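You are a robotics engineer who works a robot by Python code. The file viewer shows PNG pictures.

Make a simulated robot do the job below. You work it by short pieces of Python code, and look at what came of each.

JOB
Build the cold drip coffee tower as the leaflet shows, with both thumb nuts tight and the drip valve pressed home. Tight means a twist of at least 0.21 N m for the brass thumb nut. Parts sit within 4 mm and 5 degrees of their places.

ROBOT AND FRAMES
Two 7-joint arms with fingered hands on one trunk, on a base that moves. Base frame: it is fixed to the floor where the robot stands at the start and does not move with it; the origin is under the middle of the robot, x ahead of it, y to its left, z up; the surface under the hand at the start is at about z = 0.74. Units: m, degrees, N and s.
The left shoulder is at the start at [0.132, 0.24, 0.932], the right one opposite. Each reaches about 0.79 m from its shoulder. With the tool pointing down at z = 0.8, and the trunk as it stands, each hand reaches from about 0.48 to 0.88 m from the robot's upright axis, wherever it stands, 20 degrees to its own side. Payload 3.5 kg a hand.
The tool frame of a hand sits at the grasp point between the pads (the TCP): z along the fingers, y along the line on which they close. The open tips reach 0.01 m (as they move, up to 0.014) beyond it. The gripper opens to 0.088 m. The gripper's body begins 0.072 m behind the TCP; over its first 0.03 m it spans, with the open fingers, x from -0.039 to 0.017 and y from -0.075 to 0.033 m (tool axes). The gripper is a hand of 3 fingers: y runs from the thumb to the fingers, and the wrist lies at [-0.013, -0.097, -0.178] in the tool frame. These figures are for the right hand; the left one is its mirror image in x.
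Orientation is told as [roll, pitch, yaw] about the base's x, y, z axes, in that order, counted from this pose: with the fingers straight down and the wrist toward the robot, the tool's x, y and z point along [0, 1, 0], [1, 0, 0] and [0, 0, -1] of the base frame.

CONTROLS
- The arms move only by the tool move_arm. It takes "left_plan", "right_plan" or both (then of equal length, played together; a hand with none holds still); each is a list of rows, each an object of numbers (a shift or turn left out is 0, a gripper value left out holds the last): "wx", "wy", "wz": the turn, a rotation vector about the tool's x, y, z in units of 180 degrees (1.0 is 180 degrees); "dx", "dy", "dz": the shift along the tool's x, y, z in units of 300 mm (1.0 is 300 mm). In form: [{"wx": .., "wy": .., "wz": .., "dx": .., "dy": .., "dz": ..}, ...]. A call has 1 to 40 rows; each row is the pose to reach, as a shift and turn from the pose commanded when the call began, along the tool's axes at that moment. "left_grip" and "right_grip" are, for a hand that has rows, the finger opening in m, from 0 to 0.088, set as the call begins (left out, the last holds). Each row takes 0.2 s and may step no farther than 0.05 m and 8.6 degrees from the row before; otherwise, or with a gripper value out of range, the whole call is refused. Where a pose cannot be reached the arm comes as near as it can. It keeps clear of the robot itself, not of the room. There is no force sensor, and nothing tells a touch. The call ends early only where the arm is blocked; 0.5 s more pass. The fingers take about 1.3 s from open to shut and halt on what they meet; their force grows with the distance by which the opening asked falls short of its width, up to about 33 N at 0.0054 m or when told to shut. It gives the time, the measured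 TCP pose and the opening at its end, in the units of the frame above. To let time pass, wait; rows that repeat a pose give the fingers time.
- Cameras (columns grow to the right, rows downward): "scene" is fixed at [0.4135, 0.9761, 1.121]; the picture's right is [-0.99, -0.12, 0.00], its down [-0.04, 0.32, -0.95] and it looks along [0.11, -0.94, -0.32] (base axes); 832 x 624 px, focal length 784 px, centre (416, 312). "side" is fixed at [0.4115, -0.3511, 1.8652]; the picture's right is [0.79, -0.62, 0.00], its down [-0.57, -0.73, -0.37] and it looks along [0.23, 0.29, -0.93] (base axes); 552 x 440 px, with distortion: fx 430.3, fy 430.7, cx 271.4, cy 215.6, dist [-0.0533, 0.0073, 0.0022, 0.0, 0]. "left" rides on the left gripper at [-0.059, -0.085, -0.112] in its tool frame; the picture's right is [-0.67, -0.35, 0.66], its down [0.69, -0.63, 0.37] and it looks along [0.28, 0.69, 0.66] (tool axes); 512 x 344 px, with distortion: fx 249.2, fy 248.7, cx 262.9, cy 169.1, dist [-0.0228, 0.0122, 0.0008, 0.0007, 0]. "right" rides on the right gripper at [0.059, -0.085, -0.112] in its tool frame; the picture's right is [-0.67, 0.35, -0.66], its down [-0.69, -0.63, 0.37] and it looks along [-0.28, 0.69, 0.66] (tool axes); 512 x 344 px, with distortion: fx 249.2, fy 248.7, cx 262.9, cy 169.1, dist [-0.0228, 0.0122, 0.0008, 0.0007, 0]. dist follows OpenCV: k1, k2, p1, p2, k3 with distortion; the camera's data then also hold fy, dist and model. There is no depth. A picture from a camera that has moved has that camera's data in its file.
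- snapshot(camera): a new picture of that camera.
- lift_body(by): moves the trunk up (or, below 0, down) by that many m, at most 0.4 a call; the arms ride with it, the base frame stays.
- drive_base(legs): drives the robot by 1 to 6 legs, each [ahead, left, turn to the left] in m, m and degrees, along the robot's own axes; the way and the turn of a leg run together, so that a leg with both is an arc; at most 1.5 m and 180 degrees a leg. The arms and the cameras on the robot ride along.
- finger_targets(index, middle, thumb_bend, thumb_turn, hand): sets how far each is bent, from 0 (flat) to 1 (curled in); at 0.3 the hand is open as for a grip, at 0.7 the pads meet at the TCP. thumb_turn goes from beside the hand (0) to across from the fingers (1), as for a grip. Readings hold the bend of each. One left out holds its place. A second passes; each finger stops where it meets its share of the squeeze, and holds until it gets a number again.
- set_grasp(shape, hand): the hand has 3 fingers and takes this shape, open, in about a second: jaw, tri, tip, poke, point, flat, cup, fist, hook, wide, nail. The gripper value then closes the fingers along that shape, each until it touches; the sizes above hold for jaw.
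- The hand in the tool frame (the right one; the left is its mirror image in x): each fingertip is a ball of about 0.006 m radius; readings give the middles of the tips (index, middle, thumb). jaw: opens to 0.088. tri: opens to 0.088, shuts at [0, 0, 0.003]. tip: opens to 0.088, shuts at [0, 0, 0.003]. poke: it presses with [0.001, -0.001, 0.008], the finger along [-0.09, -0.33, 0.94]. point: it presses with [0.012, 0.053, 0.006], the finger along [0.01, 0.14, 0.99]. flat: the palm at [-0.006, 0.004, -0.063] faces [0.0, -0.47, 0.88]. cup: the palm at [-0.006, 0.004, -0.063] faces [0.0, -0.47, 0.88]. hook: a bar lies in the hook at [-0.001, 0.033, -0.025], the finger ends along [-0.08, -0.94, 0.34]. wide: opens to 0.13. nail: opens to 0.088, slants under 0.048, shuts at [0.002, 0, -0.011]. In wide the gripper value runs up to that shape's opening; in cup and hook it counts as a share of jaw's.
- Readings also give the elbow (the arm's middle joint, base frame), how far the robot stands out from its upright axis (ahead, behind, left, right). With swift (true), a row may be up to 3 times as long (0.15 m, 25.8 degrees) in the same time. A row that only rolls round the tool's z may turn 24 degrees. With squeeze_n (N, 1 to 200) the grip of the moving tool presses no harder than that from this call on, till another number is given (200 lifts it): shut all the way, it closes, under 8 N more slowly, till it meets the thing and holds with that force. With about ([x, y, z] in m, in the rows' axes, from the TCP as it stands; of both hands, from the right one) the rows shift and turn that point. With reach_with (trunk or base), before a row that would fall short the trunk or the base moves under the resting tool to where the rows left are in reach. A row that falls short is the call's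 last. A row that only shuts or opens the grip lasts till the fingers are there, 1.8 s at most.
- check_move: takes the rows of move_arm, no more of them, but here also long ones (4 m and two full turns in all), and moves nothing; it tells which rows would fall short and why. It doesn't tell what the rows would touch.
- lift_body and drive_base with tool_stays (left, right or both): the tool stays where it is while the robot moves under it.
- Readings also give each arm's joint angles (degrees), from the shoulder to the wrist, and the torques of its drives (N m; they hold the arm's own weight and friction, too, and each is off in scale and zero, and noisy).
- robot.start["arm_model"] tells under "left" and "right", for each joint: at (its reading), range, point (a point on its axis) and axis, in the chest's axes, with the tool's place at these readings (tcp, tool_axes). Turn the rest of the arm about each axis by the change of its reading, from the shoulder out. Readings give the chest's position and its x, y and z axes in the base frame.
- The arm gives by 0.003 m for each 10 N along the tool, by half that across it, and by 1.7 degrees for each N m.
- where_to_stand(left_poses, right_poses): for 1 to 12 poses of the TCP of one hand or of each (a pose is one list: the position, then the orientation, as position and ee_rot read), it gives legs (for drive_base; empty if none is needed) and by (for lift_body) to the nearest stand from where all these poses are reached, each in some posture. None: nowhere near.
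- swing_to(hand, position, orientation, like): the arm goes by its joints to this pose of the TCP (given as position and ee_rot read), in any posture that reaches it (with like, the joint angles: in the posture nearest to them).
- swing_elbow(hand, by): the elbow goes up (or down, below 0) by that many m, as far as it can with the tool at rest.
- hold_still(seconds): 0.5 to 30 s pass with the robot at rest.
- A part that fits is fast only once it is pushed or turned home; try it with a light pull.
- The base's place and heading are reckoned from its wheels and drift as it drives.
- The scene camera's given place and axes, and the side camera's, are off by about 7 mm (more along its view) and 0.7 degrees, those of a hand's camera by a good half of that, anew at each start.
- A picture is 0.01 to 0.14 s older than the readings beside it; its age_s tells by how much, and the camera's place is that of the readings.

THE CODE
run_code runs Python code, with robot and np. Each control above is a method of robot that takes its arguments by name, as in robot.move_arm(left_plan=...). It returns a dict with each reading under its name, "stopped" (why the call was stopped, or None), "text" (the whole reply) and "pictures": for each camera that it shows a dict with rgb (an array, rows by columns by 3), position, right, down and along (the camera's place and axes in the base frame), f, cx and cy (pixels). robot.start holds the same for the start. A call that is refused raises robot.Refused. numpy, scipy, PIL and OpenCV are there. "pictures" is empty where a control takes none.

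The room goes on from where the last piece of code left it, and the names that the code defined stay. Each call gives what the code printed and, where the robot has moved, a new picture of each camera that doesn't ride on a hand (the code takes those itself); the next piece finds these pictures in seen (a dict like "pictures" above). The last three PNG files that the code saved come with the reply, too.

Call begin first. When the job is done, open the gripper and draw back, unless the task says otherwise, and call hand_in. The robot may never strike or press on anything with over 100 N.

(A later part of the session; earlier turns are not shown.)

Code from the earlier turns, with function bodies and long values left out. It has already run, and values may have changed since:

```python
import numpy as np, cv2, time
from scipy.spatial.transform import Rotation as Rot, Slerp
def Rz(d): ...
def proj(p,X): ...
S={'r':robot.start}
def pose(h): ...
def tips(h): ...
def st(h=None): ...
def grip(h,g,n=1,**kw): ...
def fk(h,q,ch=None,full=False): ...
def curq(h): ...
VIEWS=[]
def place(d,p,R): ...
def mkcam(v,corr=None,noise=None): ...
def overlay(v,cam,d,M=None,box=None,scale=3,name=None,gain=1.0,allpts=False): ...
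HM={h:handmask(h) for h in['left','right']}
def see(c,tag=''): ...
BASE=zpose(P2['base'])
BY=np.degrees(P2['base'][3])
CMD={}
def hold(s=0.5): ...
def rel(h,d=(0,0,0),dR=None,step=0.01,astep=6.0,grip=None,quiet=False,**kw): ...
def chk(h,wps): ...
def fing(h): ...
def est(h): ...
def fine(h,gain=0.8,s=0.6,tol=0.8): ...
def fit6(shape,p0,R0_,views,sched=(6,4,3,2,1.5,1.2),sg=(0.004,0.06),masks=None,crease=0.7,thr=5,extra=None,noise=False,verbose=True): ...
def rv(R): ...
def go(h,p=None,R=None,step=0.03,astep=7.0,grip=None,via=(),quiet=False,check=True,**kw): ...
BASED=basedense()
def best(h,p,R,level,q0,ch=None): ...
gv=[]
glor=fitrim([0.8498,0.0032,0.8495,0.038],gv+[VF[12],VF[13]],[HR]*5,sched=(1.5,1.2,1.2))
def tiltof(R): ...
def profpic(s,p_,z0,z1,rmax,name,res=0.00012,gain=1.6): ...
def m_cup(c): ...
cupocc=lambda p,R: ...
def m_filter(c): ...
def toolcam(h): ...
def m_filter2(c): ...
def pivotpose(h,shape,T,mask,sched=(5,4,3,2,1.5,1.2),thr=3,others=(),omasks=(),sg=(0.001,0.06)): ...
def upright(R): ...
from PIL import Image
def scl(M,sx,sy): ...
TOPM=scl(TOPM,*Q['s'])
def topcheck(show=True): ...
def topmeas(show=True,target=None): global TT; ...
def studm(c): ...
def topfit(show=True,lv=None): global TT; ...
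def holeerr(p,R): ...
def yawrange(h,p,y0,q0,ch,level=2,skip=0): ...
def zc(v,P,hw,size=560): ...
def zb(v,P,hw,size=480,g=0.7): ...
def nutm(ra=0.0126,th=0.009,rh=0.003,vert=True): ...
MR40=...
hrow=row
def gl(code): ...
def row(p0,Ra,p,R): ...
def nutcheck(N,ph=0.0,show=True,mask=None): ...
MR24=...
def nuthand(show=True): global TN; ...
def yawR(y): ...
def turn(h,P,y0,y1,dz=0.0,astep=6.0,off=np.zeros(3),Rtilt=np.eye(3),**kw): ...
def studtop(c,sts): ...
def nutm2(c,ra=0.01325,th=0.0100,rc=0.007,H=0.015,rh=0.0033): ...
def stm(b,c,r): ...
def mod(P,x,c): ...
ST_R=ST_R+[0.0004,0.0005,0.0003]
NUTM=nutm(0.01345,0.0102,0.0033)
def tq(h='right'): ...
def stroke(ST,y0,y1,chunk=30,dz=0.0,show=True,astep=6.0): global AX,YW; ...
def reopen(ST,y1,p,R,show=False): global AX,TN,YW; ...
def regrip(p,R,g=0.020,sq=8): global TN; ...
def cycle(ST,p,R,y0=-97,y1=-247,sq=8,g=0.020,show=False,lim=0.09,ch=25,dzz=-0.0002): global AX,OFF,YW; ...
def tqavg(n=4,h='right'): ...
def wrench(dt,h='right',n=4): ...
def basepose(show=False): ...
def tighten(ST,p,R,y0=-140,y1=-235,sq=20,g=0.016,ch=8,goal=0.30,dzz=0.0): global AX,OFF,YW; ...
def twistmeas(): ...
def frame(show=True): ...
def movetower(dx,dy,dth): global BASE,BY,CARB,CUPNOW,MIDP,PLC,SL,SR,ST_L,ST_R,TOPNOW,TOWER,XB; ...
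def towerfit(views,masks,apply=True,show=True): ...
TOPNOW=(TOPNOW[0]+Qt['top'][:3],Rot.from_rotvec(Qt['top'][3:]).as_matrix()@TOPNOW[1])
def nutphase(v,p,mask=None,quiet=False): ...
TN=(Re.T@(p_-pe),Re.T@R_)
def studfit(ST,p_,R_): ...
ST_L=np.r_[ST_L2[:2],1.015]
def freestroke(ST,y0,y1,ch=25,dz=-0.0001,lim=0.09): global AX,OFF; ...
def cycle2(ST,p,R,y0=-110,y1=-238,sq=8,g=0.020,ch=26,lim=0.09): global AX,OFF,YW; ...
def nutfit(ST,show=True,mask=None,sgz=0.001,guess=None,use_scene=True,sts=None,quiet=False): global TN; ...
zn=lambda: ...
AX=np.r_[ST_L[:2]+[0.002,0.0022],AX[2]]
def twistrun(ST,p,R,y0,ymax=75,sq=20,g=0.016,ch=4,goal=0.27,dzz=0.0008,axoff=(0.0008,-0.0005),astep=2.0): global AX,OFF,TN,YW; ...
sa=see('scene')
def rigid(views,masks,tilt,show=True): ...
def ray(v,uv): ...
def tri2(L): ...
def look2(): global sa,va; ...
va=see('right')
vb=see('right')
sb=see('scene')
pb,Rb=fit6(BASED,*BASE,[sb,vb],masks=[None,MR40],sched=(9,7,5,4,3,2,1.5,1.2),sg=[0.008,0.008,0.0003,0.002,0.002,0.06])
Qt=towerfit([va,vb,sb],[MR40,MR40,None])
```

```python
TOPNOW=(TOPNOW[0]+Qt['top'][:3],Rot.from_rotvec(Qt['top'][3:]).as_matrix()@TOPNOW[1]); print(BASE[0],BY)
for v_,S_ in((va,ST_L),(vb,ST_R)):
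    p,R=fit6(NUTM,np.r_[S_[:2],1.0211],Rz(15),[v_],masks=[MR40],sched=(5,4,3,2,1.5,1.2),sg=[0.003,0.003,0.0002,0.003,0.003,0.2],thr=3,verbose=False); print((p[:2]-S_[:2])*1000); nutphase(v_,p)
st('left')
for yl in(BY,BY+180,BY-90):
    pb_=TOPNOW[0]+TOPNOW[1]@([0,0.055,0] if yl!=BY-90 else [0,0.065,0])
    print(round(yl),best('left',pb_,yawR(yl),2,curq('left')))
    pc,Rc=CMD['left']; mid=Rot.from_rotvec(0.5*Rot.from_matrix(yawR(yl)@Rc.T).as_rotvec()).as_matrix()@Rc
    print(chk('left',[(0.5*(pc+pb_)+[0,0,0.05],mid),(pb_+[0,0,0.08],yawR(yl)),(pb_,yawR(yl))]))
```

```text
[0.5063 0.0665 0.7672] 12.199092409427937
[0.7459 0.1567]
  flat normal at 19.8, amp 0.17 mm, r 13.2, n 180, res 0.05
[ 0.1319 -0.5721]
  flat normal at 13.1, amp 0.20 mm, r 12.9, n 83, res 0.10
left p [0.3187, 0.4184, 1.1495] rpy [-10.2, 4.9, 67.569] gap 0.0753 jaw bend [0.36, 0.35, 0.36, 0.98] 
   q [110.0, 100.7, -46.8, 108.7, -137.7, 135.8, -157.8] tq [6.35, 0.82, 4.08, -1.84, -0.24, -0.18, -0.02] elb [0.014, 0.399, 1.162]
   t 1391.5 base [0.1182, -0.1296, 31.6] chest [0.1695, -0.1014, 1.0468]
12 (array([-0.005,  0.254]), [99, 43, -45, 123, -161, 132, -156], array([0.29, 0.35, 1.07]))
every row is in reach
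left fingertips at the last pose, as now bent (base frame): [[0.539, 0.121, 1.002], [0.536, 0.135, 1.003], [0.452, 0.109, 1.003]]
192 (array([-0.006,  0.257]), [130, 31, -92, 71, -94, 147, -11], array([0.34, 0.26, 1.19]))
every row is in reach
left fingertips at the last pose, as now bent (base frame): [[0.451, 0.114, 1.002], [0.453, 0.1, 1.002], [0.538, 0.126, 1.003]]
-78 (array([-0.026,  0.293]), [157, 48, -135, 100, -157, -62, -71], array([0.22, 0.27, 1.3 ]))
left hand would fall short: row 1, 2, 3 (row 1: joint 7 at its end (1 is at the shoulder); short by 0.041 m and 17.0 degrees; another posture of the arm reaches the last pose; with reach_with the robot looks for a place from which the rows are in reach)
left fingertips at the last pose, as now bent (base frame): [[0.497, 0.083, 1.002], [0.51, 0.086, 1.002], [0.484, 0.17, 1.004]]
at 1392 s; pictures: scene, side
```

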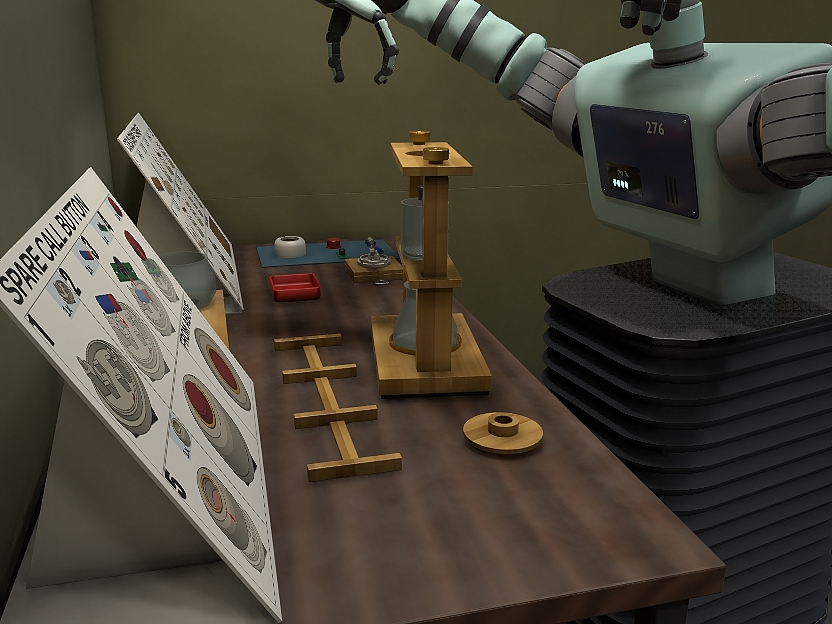

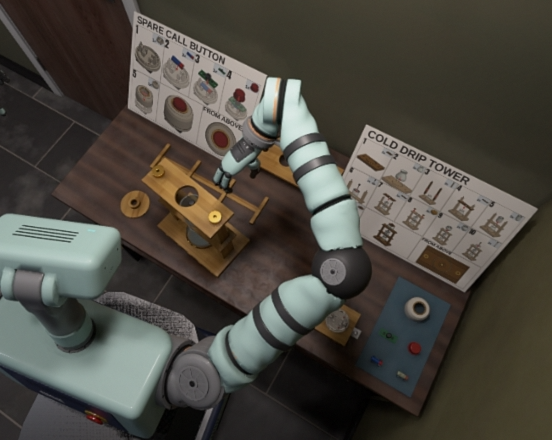

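```python
Rl=yawR(BY-0.3); pl=TOPNOW[0]+TOPNOW[1]@[0,0.052,0]; pl[2]=1.0042
pc,Rc=CMD['left']; mid=Rot.from_rotvec(0.5*Rot.from_matrix(Rl@Rc.T).as_rotvec()).as_matrix()@Rc
go('left',pl+[0,0,0.06],Rl,via=[(0.5*(pc+pl)+[0,0,0.05],mid),(pl+[0,0,0.10],Rl)],grip=0.088,squeeze_n=8,step=0.02,astep=5)
fine('left'); st('left'); st('right')
def leftshelf(show=True):
    pe,Re,v=est('left'); s=see('scene')
    p,R=fit6(TOPM,*TOPNOW,[v],masks=[HM['left']],sched=(6,4,3,2,1.5,1.2),sg=[0.003]*3+[0.004,0.004,0.01],verbose=False)
    pp,RR=pose('left'); T=(tips('left')-pp)@RR@Re.T+pe
    print('shelf seen',np.round((p-TOPNOW[0])*1000,1),'tips in shelf',np.round((T-p)@R*1000,1).tolist())
    if show:
        S['fit']['views']=[v]; im=overlay(v,mkcam(v),place(TOPM,p,R),box=(0,0,512,344),scale=2)
        im=im if isinstance(im,Image.Image) else Image.fromarray(im)
        hrow([im,Image.fromarray(s['rgb']).crop((365,85,505,225)).resize((688,688),Image.LANCZOS)])
leftshelf()
```

```text
fine [ 0.2 -1.8 -0.9] [ 0.06 -0.13 -0.14] -> [ 1.5 -0.8 -0.8] [ 0.07 -0.09 -0.11]
left p [0.4969, 0.1179, 1.063] rpy [0.0, -0.1, 11.769] gap 0.088 jaw bend [0.3, 0.3, 0.33, 0.98] 
   q [115.1, 49.9, -53.8, 118.4, -138.5, 117.5, -146.1] tq [11.5, 2.83, 4.88, -1.78, -0.33, -0.2, -0.05] elb [0.269, 0.352, 1.163]
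   t 1397.7 base [0.1183, -0.1296, 31.6] chest [0.1689, -0.1027, 1.0511]
right p [0.6, -0.014, 1.0912] rpy [-0.2, 0.0, 170.269] gap 0.0413 tri bend [0.51, 0.51, 0.51, 1.0] 
   q [134.0, 66.4, -96.4, 83.5, -64.3, 121.2, 48.4] tq [12.34, 1.21, 5.0, -1.91, 0.33, 0.28, 0.07] elb [0.598, -0.289, 1.225]
   t 1397.7 base [0.1183, -0.1296, 31.6] chest [0.1689, -0.1027, 1.0511]
shelf seen [-0.1 -1.5  2.3] tips in shelf [[51.7, 47.4, 54.4], [52.0, 61.4, 52.0], [-49.1, 52.2, 53.9]]
at 1398 s; pictures: scene, side, a.png
```

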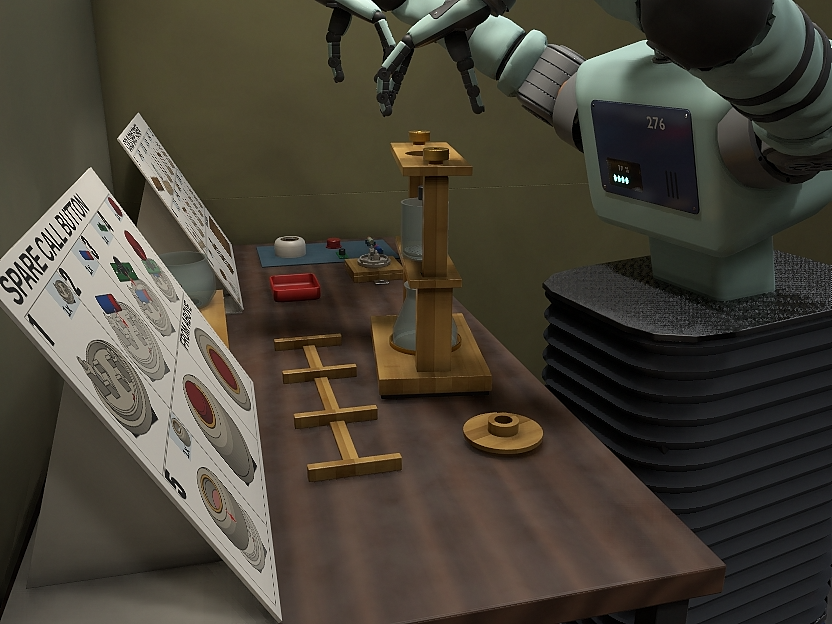

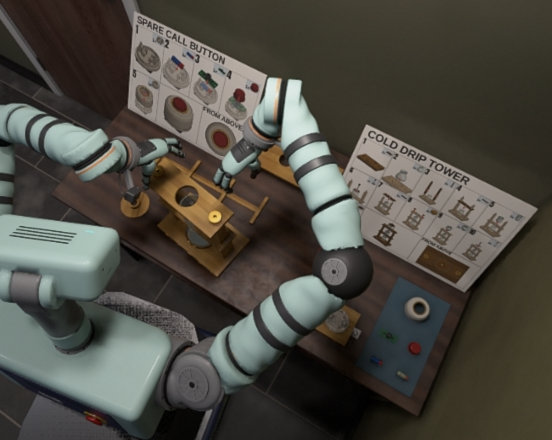

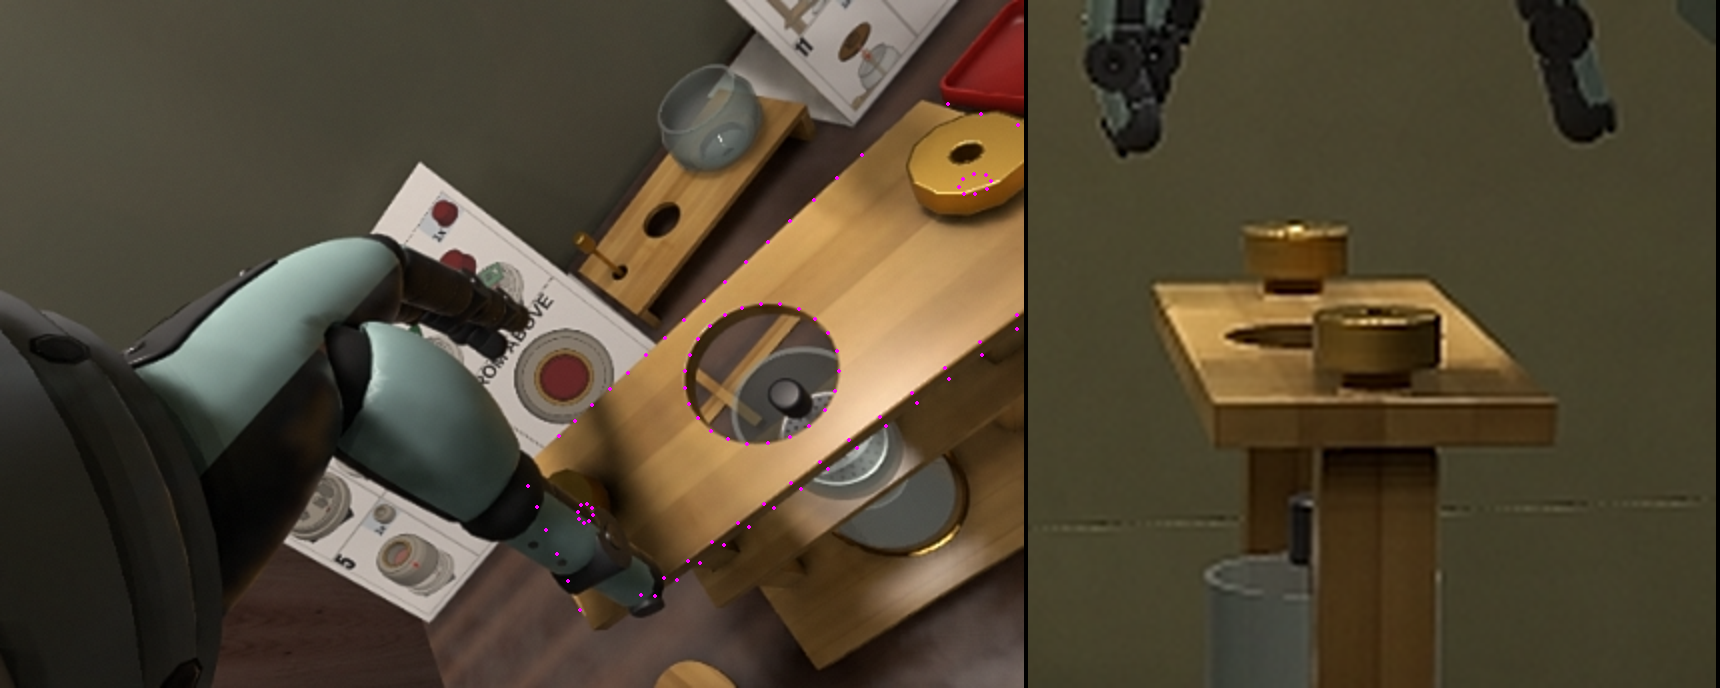

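```python
ZN=1.0211; OFF=np.array([0.001,0.0011,0]); YW=-160
go('right',np.r_[ST_R[:2],ZN+0.018]-yawR(YW)@OFF,yawR(YW),via=[(np.r_[ST_R[:2]+[0.02,-0.005],1.08],yawR(-170))],step=0.015,astep=4); hold(0.6)
p_,R_=nutfit(ST_R,False,mask=MR40,guess=(np.r_[ST_R[:2],ZN],Rz(10)),use_scene=False); phR,_=nutphase(S['fit']['views'][0],p_-S['corr'])
rel('left',TOPNOW[1]@[-0.001,0,-0.045],step=0.008); hold(0.6); leftshelf(False)
rel('left',[0,0,-0.014],step=0.004); hold(0.6); leftshelf(); st('left'); st('right')
```

```text
bottom-stud [-0.7  0.6 -8.9] tilt [0.2 0.1] ph 10.5 corr [ 0.3  0.2 -0.7] inhand [-1.9 -1.4 18.3] gap 0.0413
  flat normal at 17.9, amp 0.15 mm, r 13.4, n 163, res 0.26
shelf seen [-0.2 -0.1  0.9] tips in shelf [[50.4, 47.6, 12.4], [50.7, 61.6, 10.1], [-50.4, 52.2, 11.9]]
shelf seen [-0.2 -0.7  0.8] tips in shelf [[50.4, 47.5, -1.3], [50.7, 61.5, -3.6], [-50.4, 52.6, -1.8]]
left p [0.4945, 0.1174, 1.0068] rpy [0.0, -0.1, 11.769] gap 0.088 jaw bend [0.3, 0.3, 0.33, 0.98] 
   q [108.8, 49.7, -57.4, 124.6, -143.5, 113.3, -139.7] tq [11.64, 3.12, 4.89, -1.18, -0.32, -0.15, -0.03] elb [0.27, 0.361, 1.129]
   t 1404.4 base [0.1182, -0.1296, 31.6] chest [0.1688, -0.1025, 1.0511]
right p [0.5237, -0.0174, 1.0411] rpy [-0.2, -0.3, -160.131] gap 0.0413 tri bend [0.51, 0.51, 0.51, 1.0] 
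   q [131.0, 62.0, -92.5, 99.5, -66.1, 120.6, 34.7] tq [11.88, 2.34, 5.17, -2.05, 0.3, 0.33, 0.11] elb [0.605, -0.263, 1.214]
   t 1404.4 base [0.1182, -0.1296, 31.6] chest [0.1688, -0.1025, 1.0511]
at 1404 s; pictures: scene, side, a.png
```

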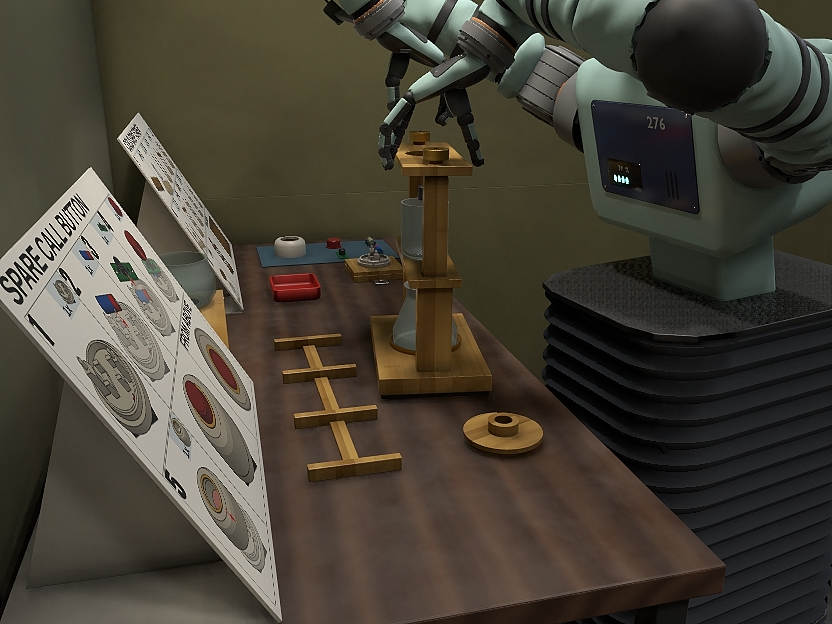

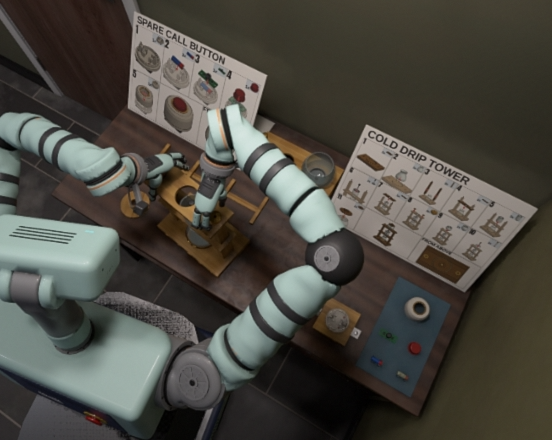

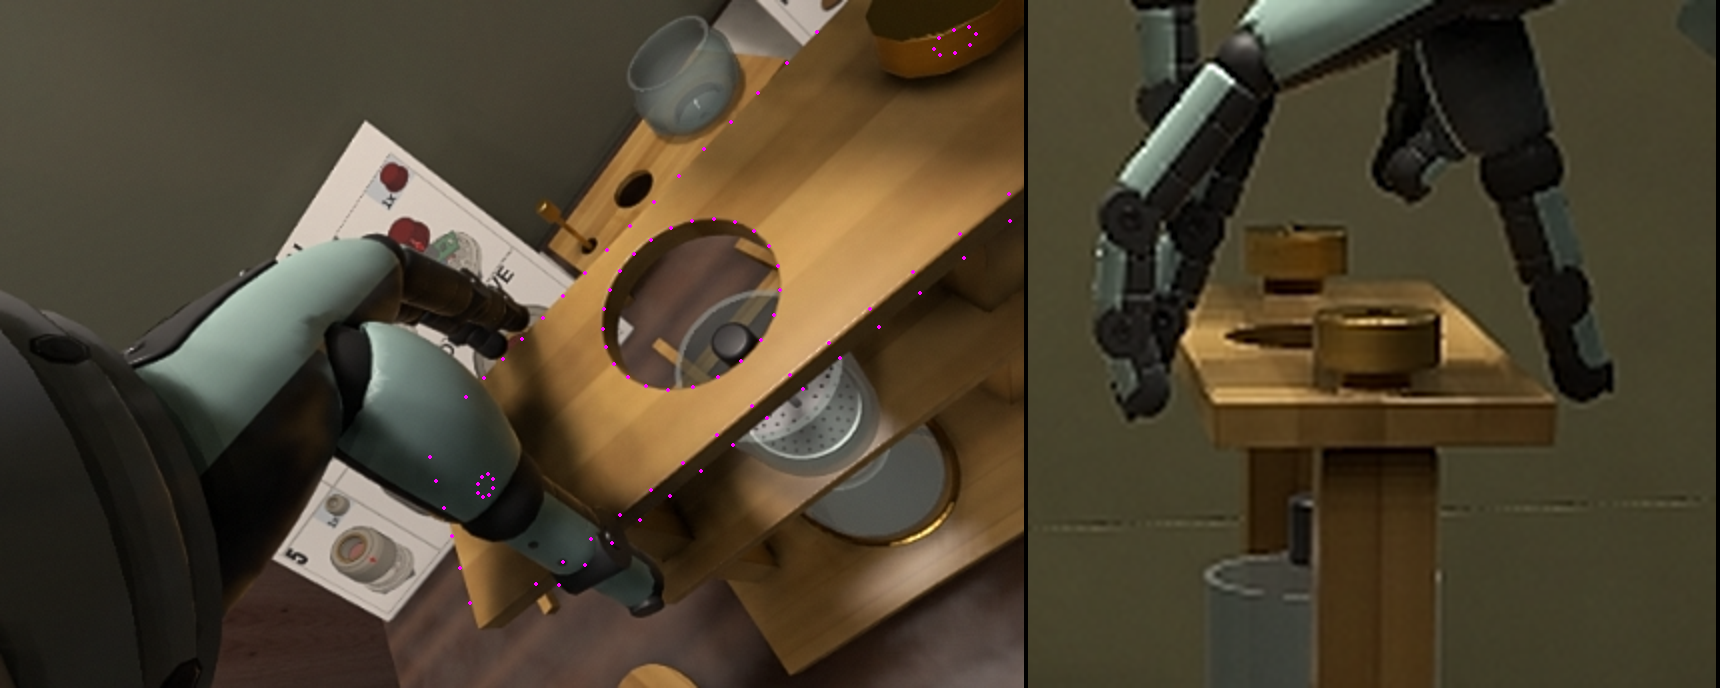

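```python
rel('left',[0,0,-0.002],step=0.002,quiet=True)
grip('left',0.076,3,squeeze_n=8); grip('left',0.068,3,squeeze_n=8); hold(0.5); fing('left'); leftshelf(False)
YW=-145; OFF=np.array([0.001,0.0011,0])
go('right',np.r_[ST_R[:2],ZN+0.0005]+[0.001,0,0]-yawR(YW)@OFF,yawR(YW),step=0.004,astep=3); hold(0.6)
p_,R_=nutfit(ST_R,False,mask=MR40,guess=(np.r_[ST_R[:2],ZN],Rz(10)),use_scene=False); v=S['fit']['views'][0]; phR,_=nutphase(v,p_-S['corr'])
vl=see('left')
hrow([zb(v,p_,40,640,0.6),Image.fromarray(vl['rgb']).resize((953,640),Image.LANCZOS)])
```

```text
gap 0.073 bend [0.38, 0.37, 0.37, 0.98] tips [[-0.0053, 0.0411, 0.0044], [0.0088, 0.0424, 0.0033], [0.0004, -0.041, 0.0026]]
shelf seen [-0.1 -3.2  0.8] tips in shelf [[41.5, 47.1, -6.8], [42.8, 61.1, -5.6], [-40.6, 53.2, -5.7]]
  off by [-0.4 -3.8  1.6] [ 0.14 -0.02  0.07]
bottom-stud [-0.7  0.3 -8.8] tilt [-0.  0.] ph 12.4 corr [-0.7 -0.2 -0.4] inhand [-1.8 -1.   1. ] gap 0.0413
  flat normal at 10.7, amp 0.18 mm, r 13.5, n 178, res 0.13
at 1410 s; pictures: scene, side, a.png
```

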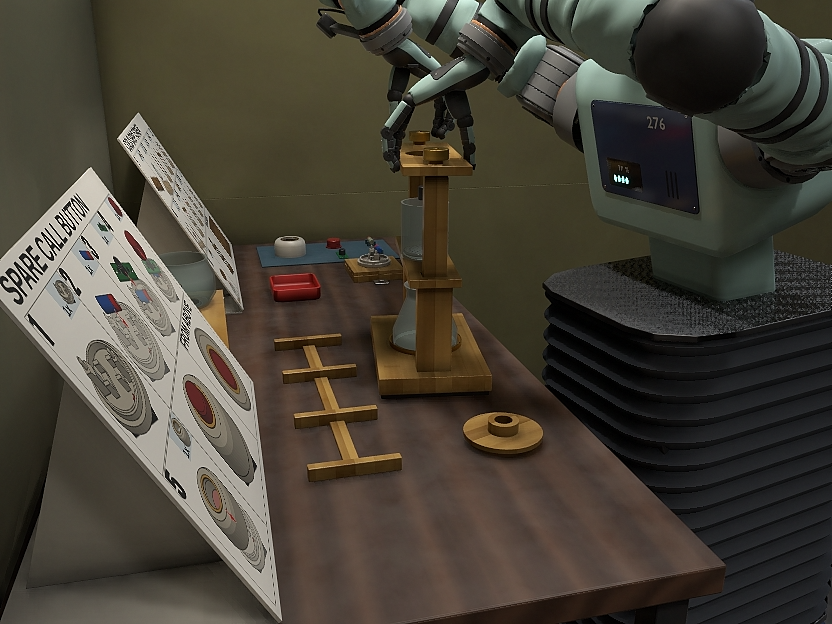

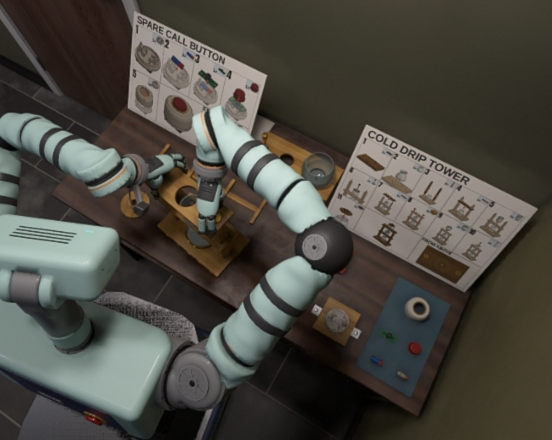

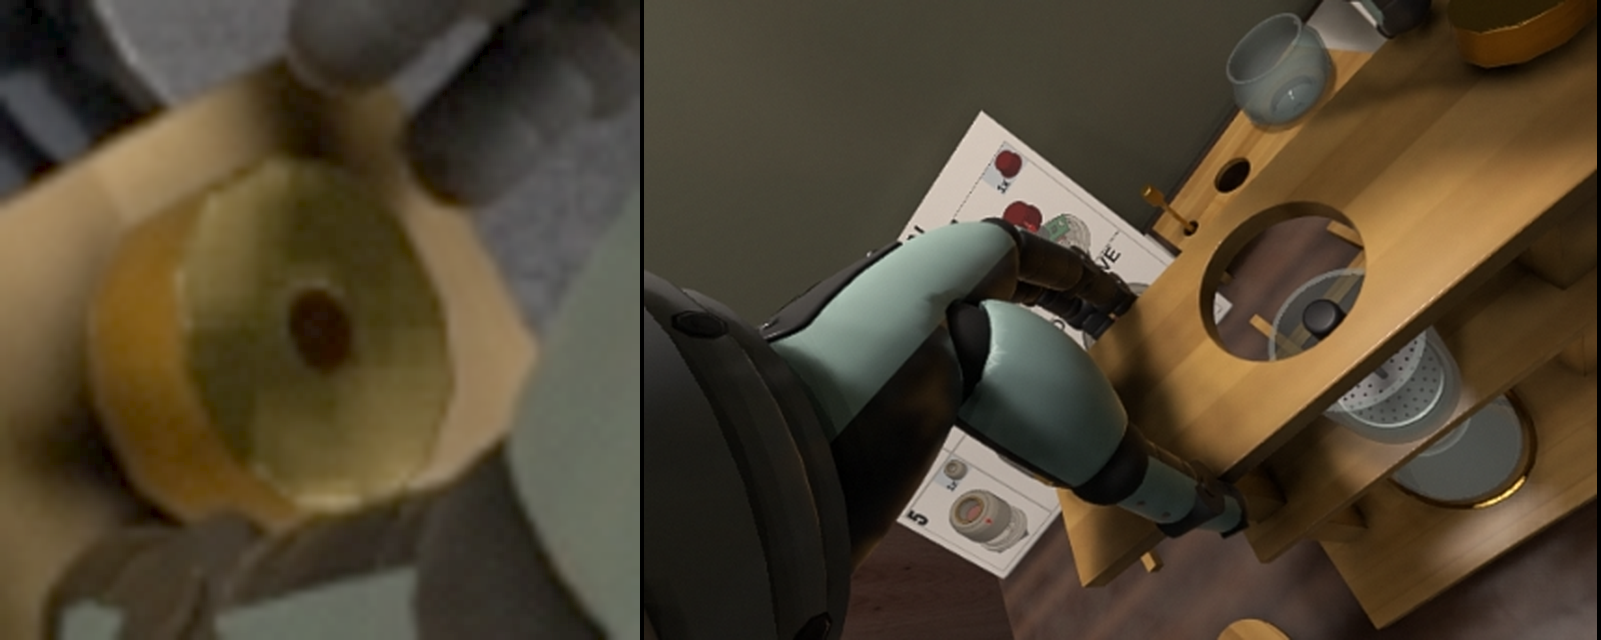

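```python
def twist3(ST,ph,y0,sq=27,g=0.0145,ch=2.5,want=14,x0=0.0011):
    global AX,YW,OFF,TN
    OFF=np.array([x0,0.0011,0]); pn=np.r_[ST[:2],ZN]
    pc,Rc=CMD['right']; AX=pc+Rc@OFF
    turn('right',AX,YW,y0,off=OFF); YW=y0
    for k in range(4):
        hold(0.5); p,R=nutfit(ST,False,mask=MR40,guess=(pn,Rz(ph)),use_scene=False,quiet=True); pe,Re=S['pe']
        e=p-S['corr']-(pe+Re@(OFF+[0,0,-0.0008])); print(' centre err (tool)',np.round(Re.T@e*1000,1))
        if np.abs(Re.T@e)[0]<0.0005 and np.linalg.norm(e)<0.0012: break
        AX=AX+0.75*e; turn('right',AX,y0,y0,off=OFF)
    ph0,_=nutphase(S['fit']['views'][0],p-S['corr']); ph0=ph+0.5*((ph0-ph+15)%30-15)
    B0=tqavg(4).mean(0); regrip(p,R,g,sq); y=y0; p,R=nutfit(ST,False,use_scene=False); why='end'; H=[]; cur=ph0; turned=[]
    while y-ch>=y0-37:
        turn('right',AX,y,y-ch,off=OFF,astep=ch); y-=ch; YW=y; T1=tq()
        bad=lambda T_: np.abs(T_[4:6]-B0[4:6]).max()>0.9 or S['r']['right_finger_gap']<g+0.0006
        if bad(T1): print('STOP, left as it is',T1-B0,S['r']['right_finger_gap']); return False
        hold(0.5); T2=tq(); p,R=nutfit(ST,False,quiet=True,use_scene=False); v=S['fit']['views'][0]; pm,am=nutphase(v,p-S['corr'],MR24,True); H=[T1,T2]
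        pm=cur-ch/2+((pm-cur+ch/2+15)%30-15); cur=float(np.clip(pm,cur-2*ch,cur+1.0)); turned.append(ph0-cur)
        dt=(T1+T2)/2-B0; tw=dt[6]/0.8; pp,RR=pose('right'); tp=(tips('right')-pp)@RR*1000
        lam=(cur-y+15)%30-15; pht=lam+np.degrees((-0.8-TN[0][0]*1000)/19.5)
        print(y,'twist %.3f'%tw,'d56',np.round(dt[4:6],2),'ph %.1f (%.1f) lam %.1f thumb-on-flat %.1f'%(cur,pm,lam,pht),'inh',np.round(TN[0]*1000,1),'gap',S['r']['right_finger_gap'],'ye',rv(S['pe'][1]@yawR(y).T)[2],'thumbx',np.round(tp[2,0],1))
        if bad(T2): print('STOP, left as it is'); return False
        if TN[0][0]>0.0033 or TN[0][0]<-0.0016: why='drift'; break
        if pht>8 or lam>14: why='corner'; break
        if len(turned)>1 and min(turned[-2:])>=want: why='goal'; break
    H+=list(tqavg(1)); grip('right',0.028,2); grip('right',0.042,3); B1=tqavg(4).mean(0)
    w_,sw,_=wrench(np.mean(H,0)-B1); print(why,'held j7',np.round(np.array(H)[:,6],2),'free',round(B1[6],3),'wrench',np.round(w_,3))
    p,R=nutfit(ST,True,mask=MR40,guess=(pn,Rz(cur)),use_scene=False); S['ph']=nutphase(S['fit']['views'][0],p-S['corr'])[0]
    return True
ok=twist3(ST_R,10.3,-134.5)
```

```text
centre err (tool) [-2.6 -2.5  1.6]
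 centre err (tool) [-0.  -0.2  1. ]
  flat normal at 10.2, amp 0.14 mm, r 13.6, n 176, res 0.08
bottom-stud [-0.5  0.  -8.9] tilt [-0. -0.] ph 9.5 corr [ 0.4  0.2 -1. ] inhand [1.2 1.  0.4] gap 0.0214
-137.0 twist 0.003 d56 [ 0.04 -0.11] ph 9.7 (9.7) lam -3.3 thumb-on-flat -8.0 inh [0.8 0.5 0.3] gap 0.0208 ye 0.34 thumbx -0.3
-139.5 twist -0.016 d56 [-0.06  0.01] ph 10.5 (10.5) lam 0.0 thumb-on-flat -2.2 inh [-0.1  0.9  0.8] gap 0.0192 ye 0.47 thumbx -0.8
-142.0 twist 0.084 d56 [-0.14 -0.16] ph 11.5 (11.7) lam 3.5 thumb-on-flat -0.0 inh [0.4 1.1 0.2] gap 0.0184 ye 0.6 thumbx -0.8
-144.5 twist 0.041 d56 [ 0.13 -0.05] ph 10.4 (10.4) lam 4.9 thumb-on-flat 0.7 inh [0.6 1.5 0.1] gap 0.0184 ye 0.32 thumbx -0.8
-147.0 twist 0.141 d56 [ 0.02 -0.2 ] ph 10.3 (10.3) lam 7.3 thumb-on-flat 3.3 inh [0.6 1.6 0.7] gap 0.0184 ye 0.54 thumbx -0.8
-149.5 twist 0.216 d56 [-0.12 -0.27] ph 9.4 (9.4) lam 8.9 thumb-on-flat 4.6 inh [0.6 2.  1.1] gap 0.0183 ye 0.71 thumbx -0.8
-152.0 twist 0.216 d56 [-0.12 -0.35] ph 4.6 (4.6) lam 6.6 thumb-on-flat 3.2 inh [0.3 2.  1.4] gap 0.0183 ye 0.72 thumbx -0.8
-154.5 twist 0.334 d56 [-0.34  0.24] ph 5.2 (5.2) lam 9.7 thumb-on-flat -0.8 inh [ 2.8 -0.5  1. ] gap 0.0177 ye 0.68 thumbx 2.7
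-157.0 twist 0.322 d56 [-0.26  0.31] ph 6.2 (7.8) lam 13.2 thumb-on-flat -0.0 inh [3.7 1.3 1.1] gap 0.0183 ye 0.62 thumbx 1.0
drift held j7 [0.33 0.34 0.27] free 0.075 wrench [ 1.47  -3.24  -1.394  0.006  0.002 -0.184]
bottom-stud [-2.2 -0.4 -8.9] tilt [-0.2 -0. ] ph 7.9 corr [ 0.4  1.5 -1. ] inhand [ 1.9  1.9 -0.5] gap 0.0391
  flat normal at 8.7, amp 0.16 mm, r 13.4, n 177, res 0.15
at 1432 s; pictures: scene, side, a.png
```

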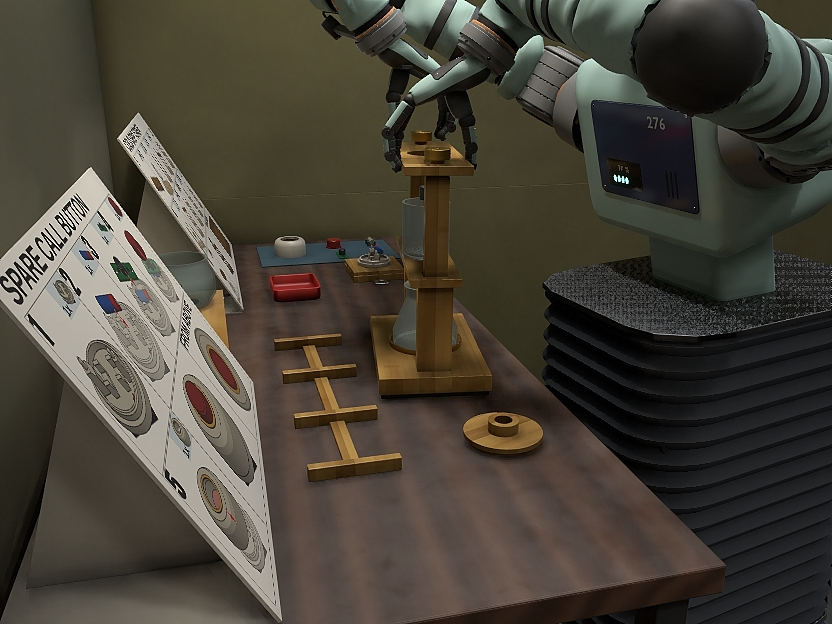

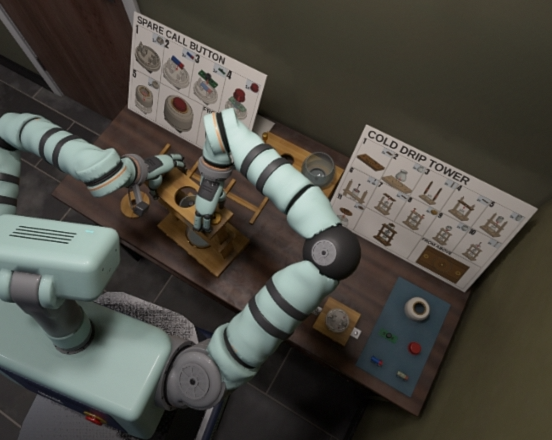

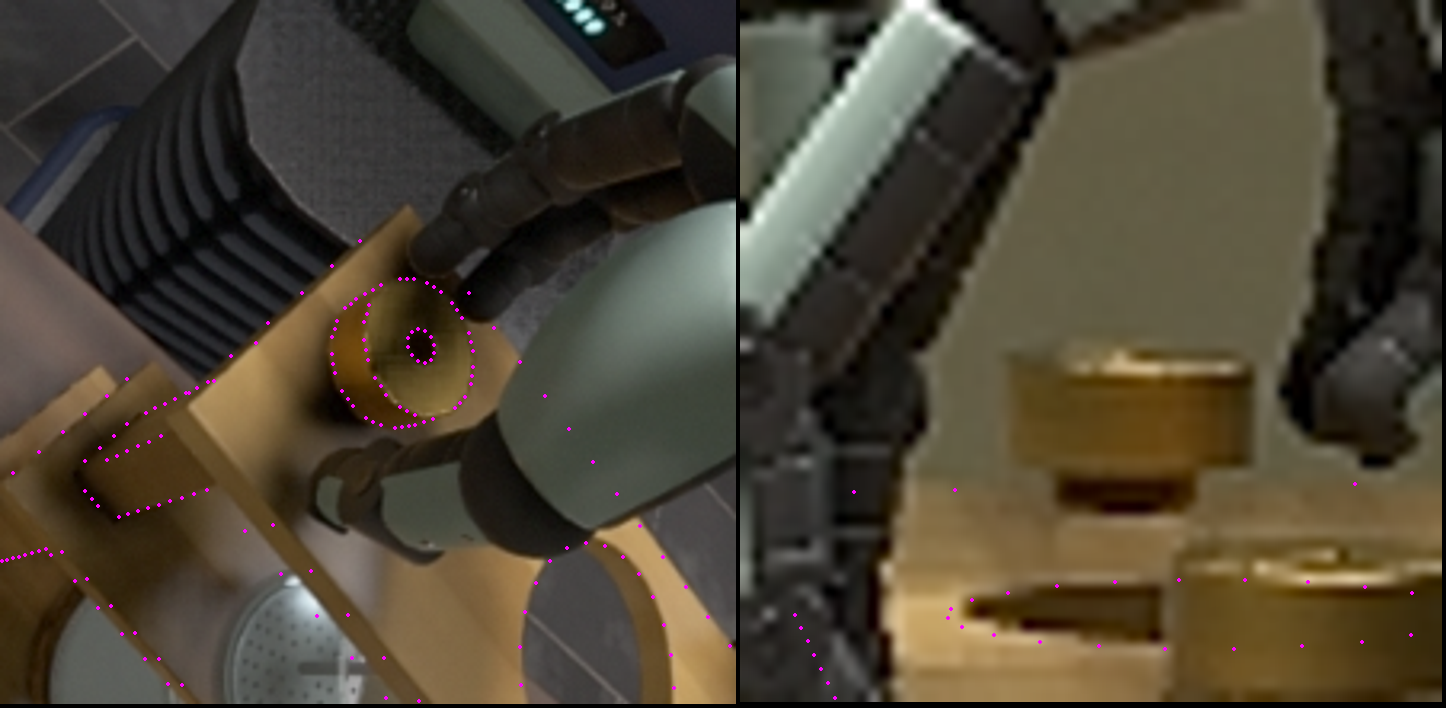

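```python
turn('right',AX,YW,-134.5,off=OFF); Bs=tqavg(4).mean(0); y=-134.5; DRY={}
for k in range(9):
    turn('right',AX,y,y-2.5,off=OFF,astep=2.5); y-=2.5; T1=tq(); hold(0.5); T2=tq(); DRY[y]=((T1+T2)/2-Bs,curq('right'))
YW=y
ys=np.array(list(DRY)); Dd=np.array([DRY[k][0] for k in DRY]); print(np.round(Dd[:,4:],2))
fitb=[np.polyfit(ys,Dd[:,j],1) for j in range(7)]
def Jq(q,h='right'):
    p,R=fk(h,q); J=np.zeros((6,7))
    for i in range(7):
        dq=np.zeros(7); dq[i]=0.01; p2,R2=fk(h,q+dq); J[:3,i]=(p2-p)/np.radians(0.01); J[3:,i]=Rot.from_matrix(R2@R.T).as_rotvec()/np.radians(0.01)
    return J,R
for y,tw,d5,d6 in[(-147,0.141,0.02,-0.2),(-149.5,0.216,-0.12,-0.27),(-152,0.216,-0.12,-0.35),(-154.5,0.334,-0.34,0.24),(-157,0.322,-0.26,0.31)]:
    J,R=Jq(DRY[y][1]); dt=np.array([d5,d6,tw*0.8])-np.array([np.polyval(fitb[j],y) for j in(4,5,6)]); J3=J[:,4:]
    S0=np.diag(np.array([4,4,2,0.04,0.04,0.5])**2); K_=S0@J3@np.linalg.inv(J3.T@S0@J3+np.diag(np.array([0.07,0.07,0.02])**2)); w_=K_@dt
    print(y,'T %.3f +- %.3f'%(-w_[5],np.sqrt((S0-K_@J3.T@S0)[5,5])),'F tool',np.round(R.T@w_[:3],1))
```

```text
[[ 0.06  0.01  0.  ]
 [ 0.08  0.02 -0.02]
 [ 0.01 -0.03 -0.02]
 [ 0.04  0.02 -0.04]
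 [ 0.08 -0.03 -0.  ]
 [ 0.07 -0.04  0.  ]
 [ 0.07 -0.06 -0.01]
 [ 0.05  0.01 -0.01]
 [ 0.09 -0.07 -0.02]]
-147 T 0.207 +- 0.042 F tool [-1.  -0.9  0.1]
-149.5 T 0.277 +- 0.041 F tool [-0.7 -1.5  0.2]
-152 T 0.297 +- 0.041 F tool [-1.1 -1.7  0.2]
-154.5 T 0.220 +- 0.040 F tool [ 3.8 -0.9  0.1]
-157 T 0.202 +- 0.040 F tool [ 3.8 -0.6  0. ]
at 1445 s; pictures: scene, side
```

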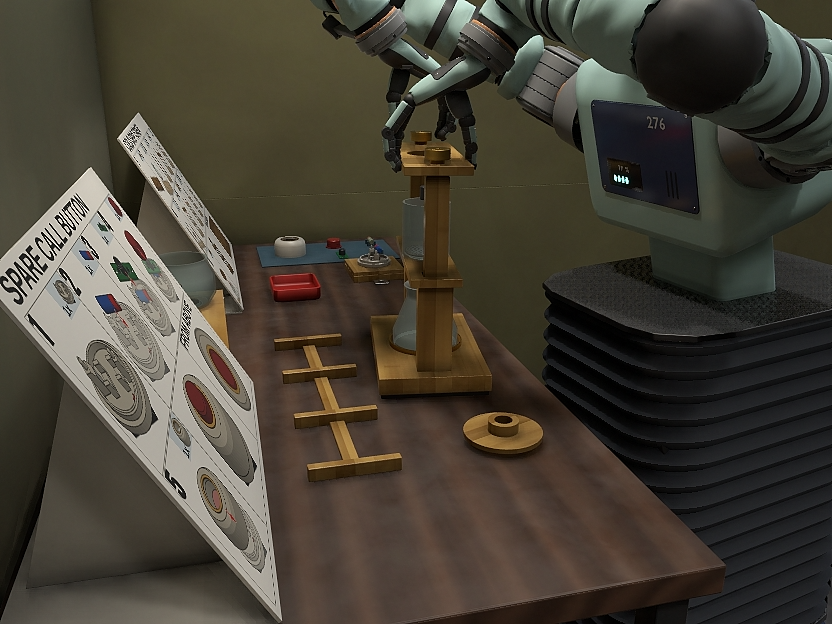

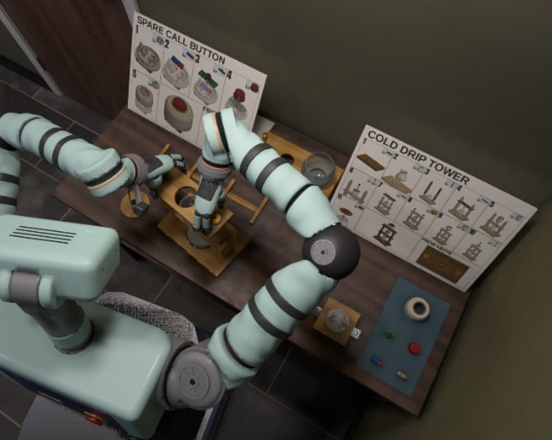

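```python
rel('right',(0,0,0.02),step=0.005); rel('right',(0.0,0,0.045),step=0.012)
grip('left',0.078,3); grip('left',0.088,3); hold(0.5)
rel('left',(0,0,0.025),step=0.005); rel('left',(0,0,0.05),step=0.012); hold(0.6); vl=see('left')
go('left',np.array([0.36,0.36,1.13]),yawR(55),via=[(np.array([0.45,0.22,1.13]),yawR(30))],step=0.025,astep=5)
go('right',np.array([0.60,-0.01,1.09]),yawR(-190),step=0.02); hold(0.6); vb=see('right'); sb=see('scene')
Qt=towerfit([vl,vb,sb],[HM['left'],MR40,None])
TOPNOW=(TOPNOW[0]+Qt['top'][:3],Rot.from_rotvec(Qt['top'][3:]).as_matrix()@TOPNOW[1]); print(TOPNOW[0])
print(type(gv),len(gv),[ (x['h'],np.round(x['position'],2)) for x in gv], glor)
```

```text
n 587 med|r| 0.161 inl 0.94
tower [-0.31 -0.51] 0.04 sd [0.39 0.63 1.46]
mid [ 0.6 -0.   0.4] [ 0.05  0.14 -0.06]
top [-0.6  0.4 -0.4] [ 0.05 -0.36  0.02]
cup [1.2 0.  0.5] [-0.32 -0.07  0.  ]
[0.5054 0.0662 1.0058]
<class 'list'> 3 [('right', array([0.69, 0.03, 1.07])), ('right', array([0.71, 0.07, 1.06])), ('right', array([0.72, 0.13, 1.  ]))] [0.8511 0.0033 0.8489 0.038 ]
at 1460 s; pictures: scene, side, a.png
```

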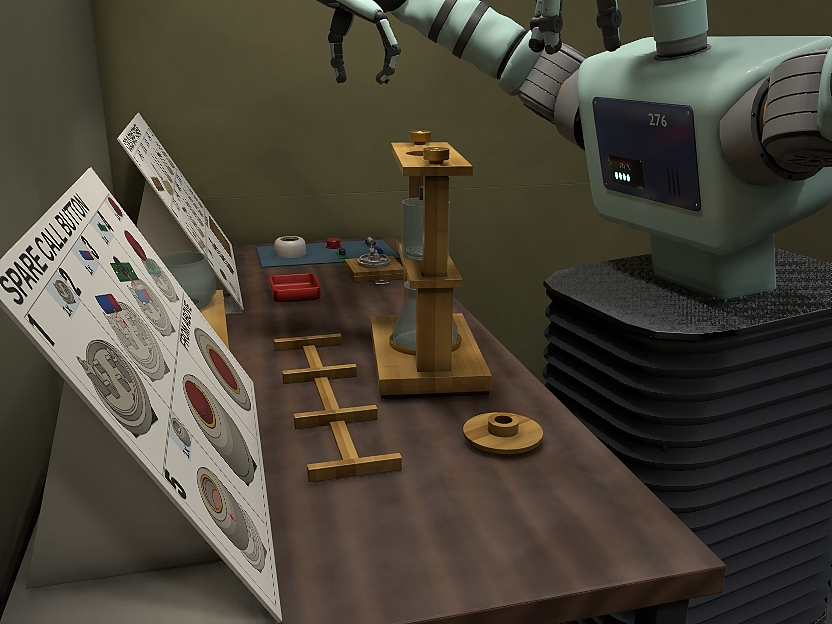

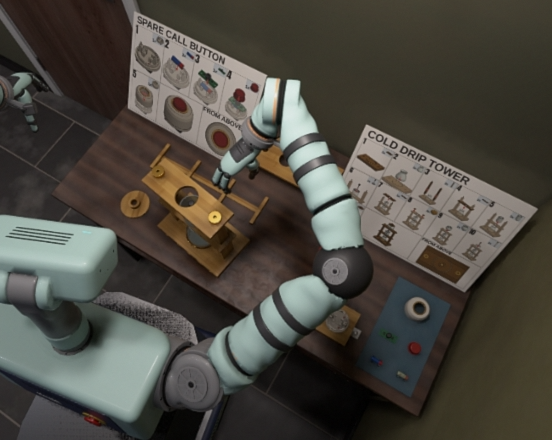

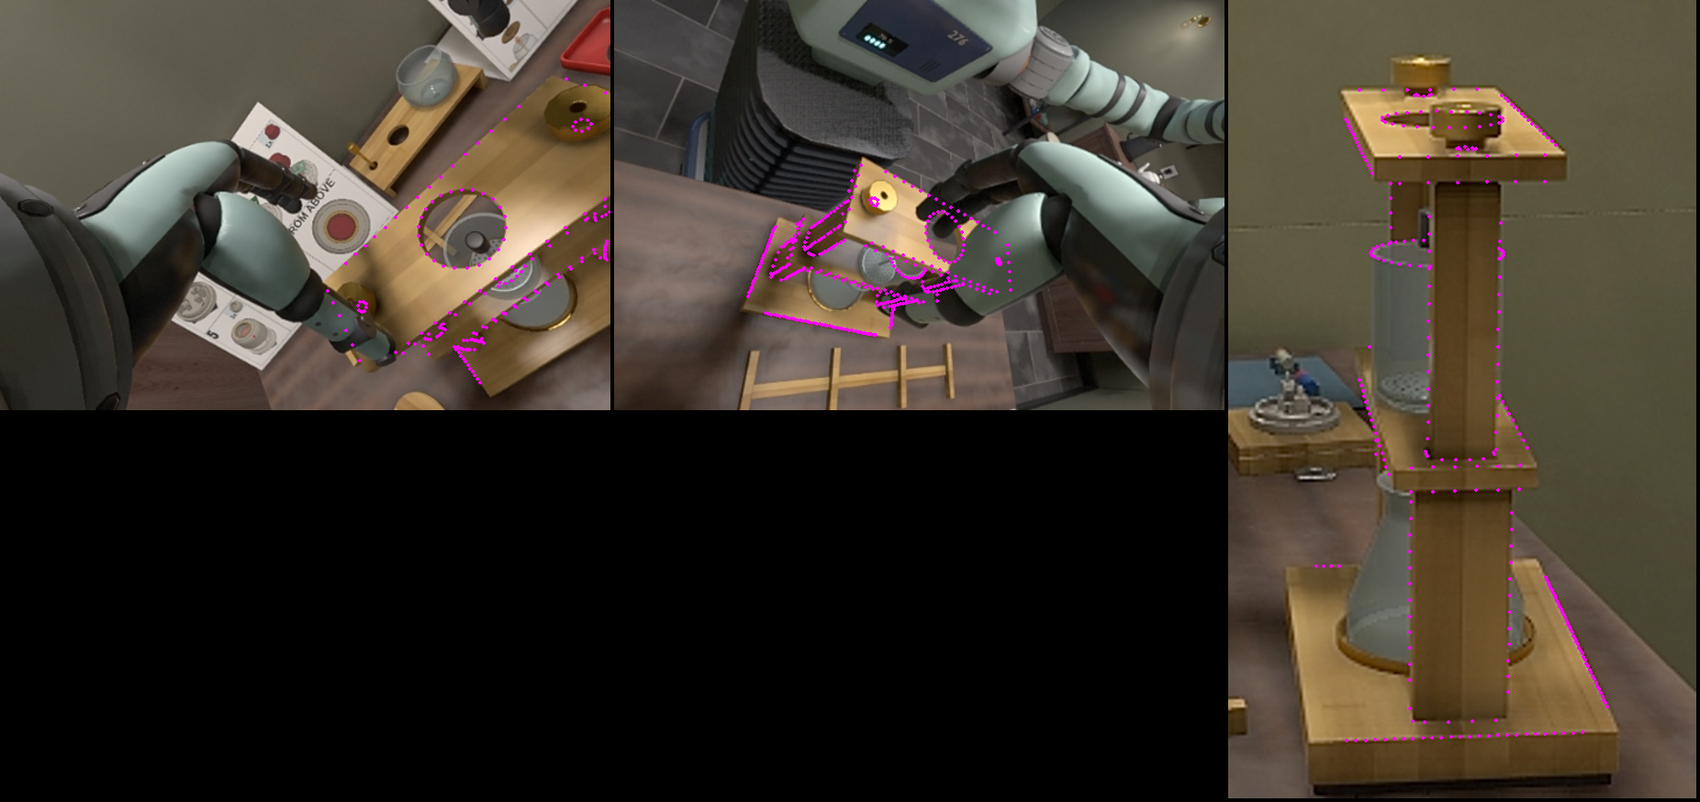

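```python
GL=np.array(glor[:3]); VA=np.array([0.789,0.159,0.860])
ims=[zb(gv[0],GL-[0,0,0.035],75,620,0.8),zb(gv[1],GL-[0,0,0.035],75,620,0.8),zb(gv[2],VA-[0,0,0.04],75,620,0.8)]
hrow(ims)
s=see('scene'); hrow([Image.fromarray(s['rgb']).crop((150,235,250,335)).resize((800,800),Image.BICUBIC),Image.fromarray(gv[1]['rgb']).resize((1024,688),Image.LANCZOS)],'b.png')
c=[]
for i,v in enumerate(VIEWS):
    if v['h'] in('left','right'):
        d=GL-[0,0,0.05]-np.array(v['position']); u=proj(v,GL-[0,0,0.05])[0]
        if d@np.array(v['along'])>0 and 20<u[0]<490 and 20<u[1]<324 and not HM[v['h']][int(u[1]),int(u[0])]: c.append((round(np.degrees(np.arcsin(-d[2]/np.linalg.norm(d)))),round(float(np.linalg.norm(d)),2),i))
print(sorted(c))
```

```text
[(5, 0.69, 41), (7, 0.75, 58), (7, 0.75, 59), (7, 0.75, 60), (8, 0.69, 40), (19, 0.47, 39), (21, 0.48, 38), (21, 0.51, 42), (21, 0.51, 43), (21, 0.51, 44), (21, 0.51, 46), (21, 0.51, 47), (21, 0.51, 48), (21, 0.51, 49), (21, 0.51, 50), (21, 0.51, 51), (21, 0.51, 52), (21, 0.51, 53), (21, 0.51, 54), (21, 0.51, 55), (21, 0.51, 56), (21, 0.51, 57), (21, 0.51, 61), (28, 0.46, 5), (29, 0.24, 26), (29, 0.48, 7), (35, 0.39, 14), (35, 0.41, 30), (36, 0.53, 104), (39, 0.27, 25), (39, 0.48, 1), (39, 0.48, 2), (39, 0.48, 3), (40, 0.24, 72), (40, 0.24, 73), (40, 0.24, 74), (42, 0.31, 13), (42, 0.58, 105), (43, 0.39, 27), (43, 0.39, 28), (43, 0.39, 29), (48, 0.3, 12), (57, 0.5, 65), (57, 0.53, 67), (59, 0.31, 69)]
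at 1460 s; pictures: a.png, b.png
```

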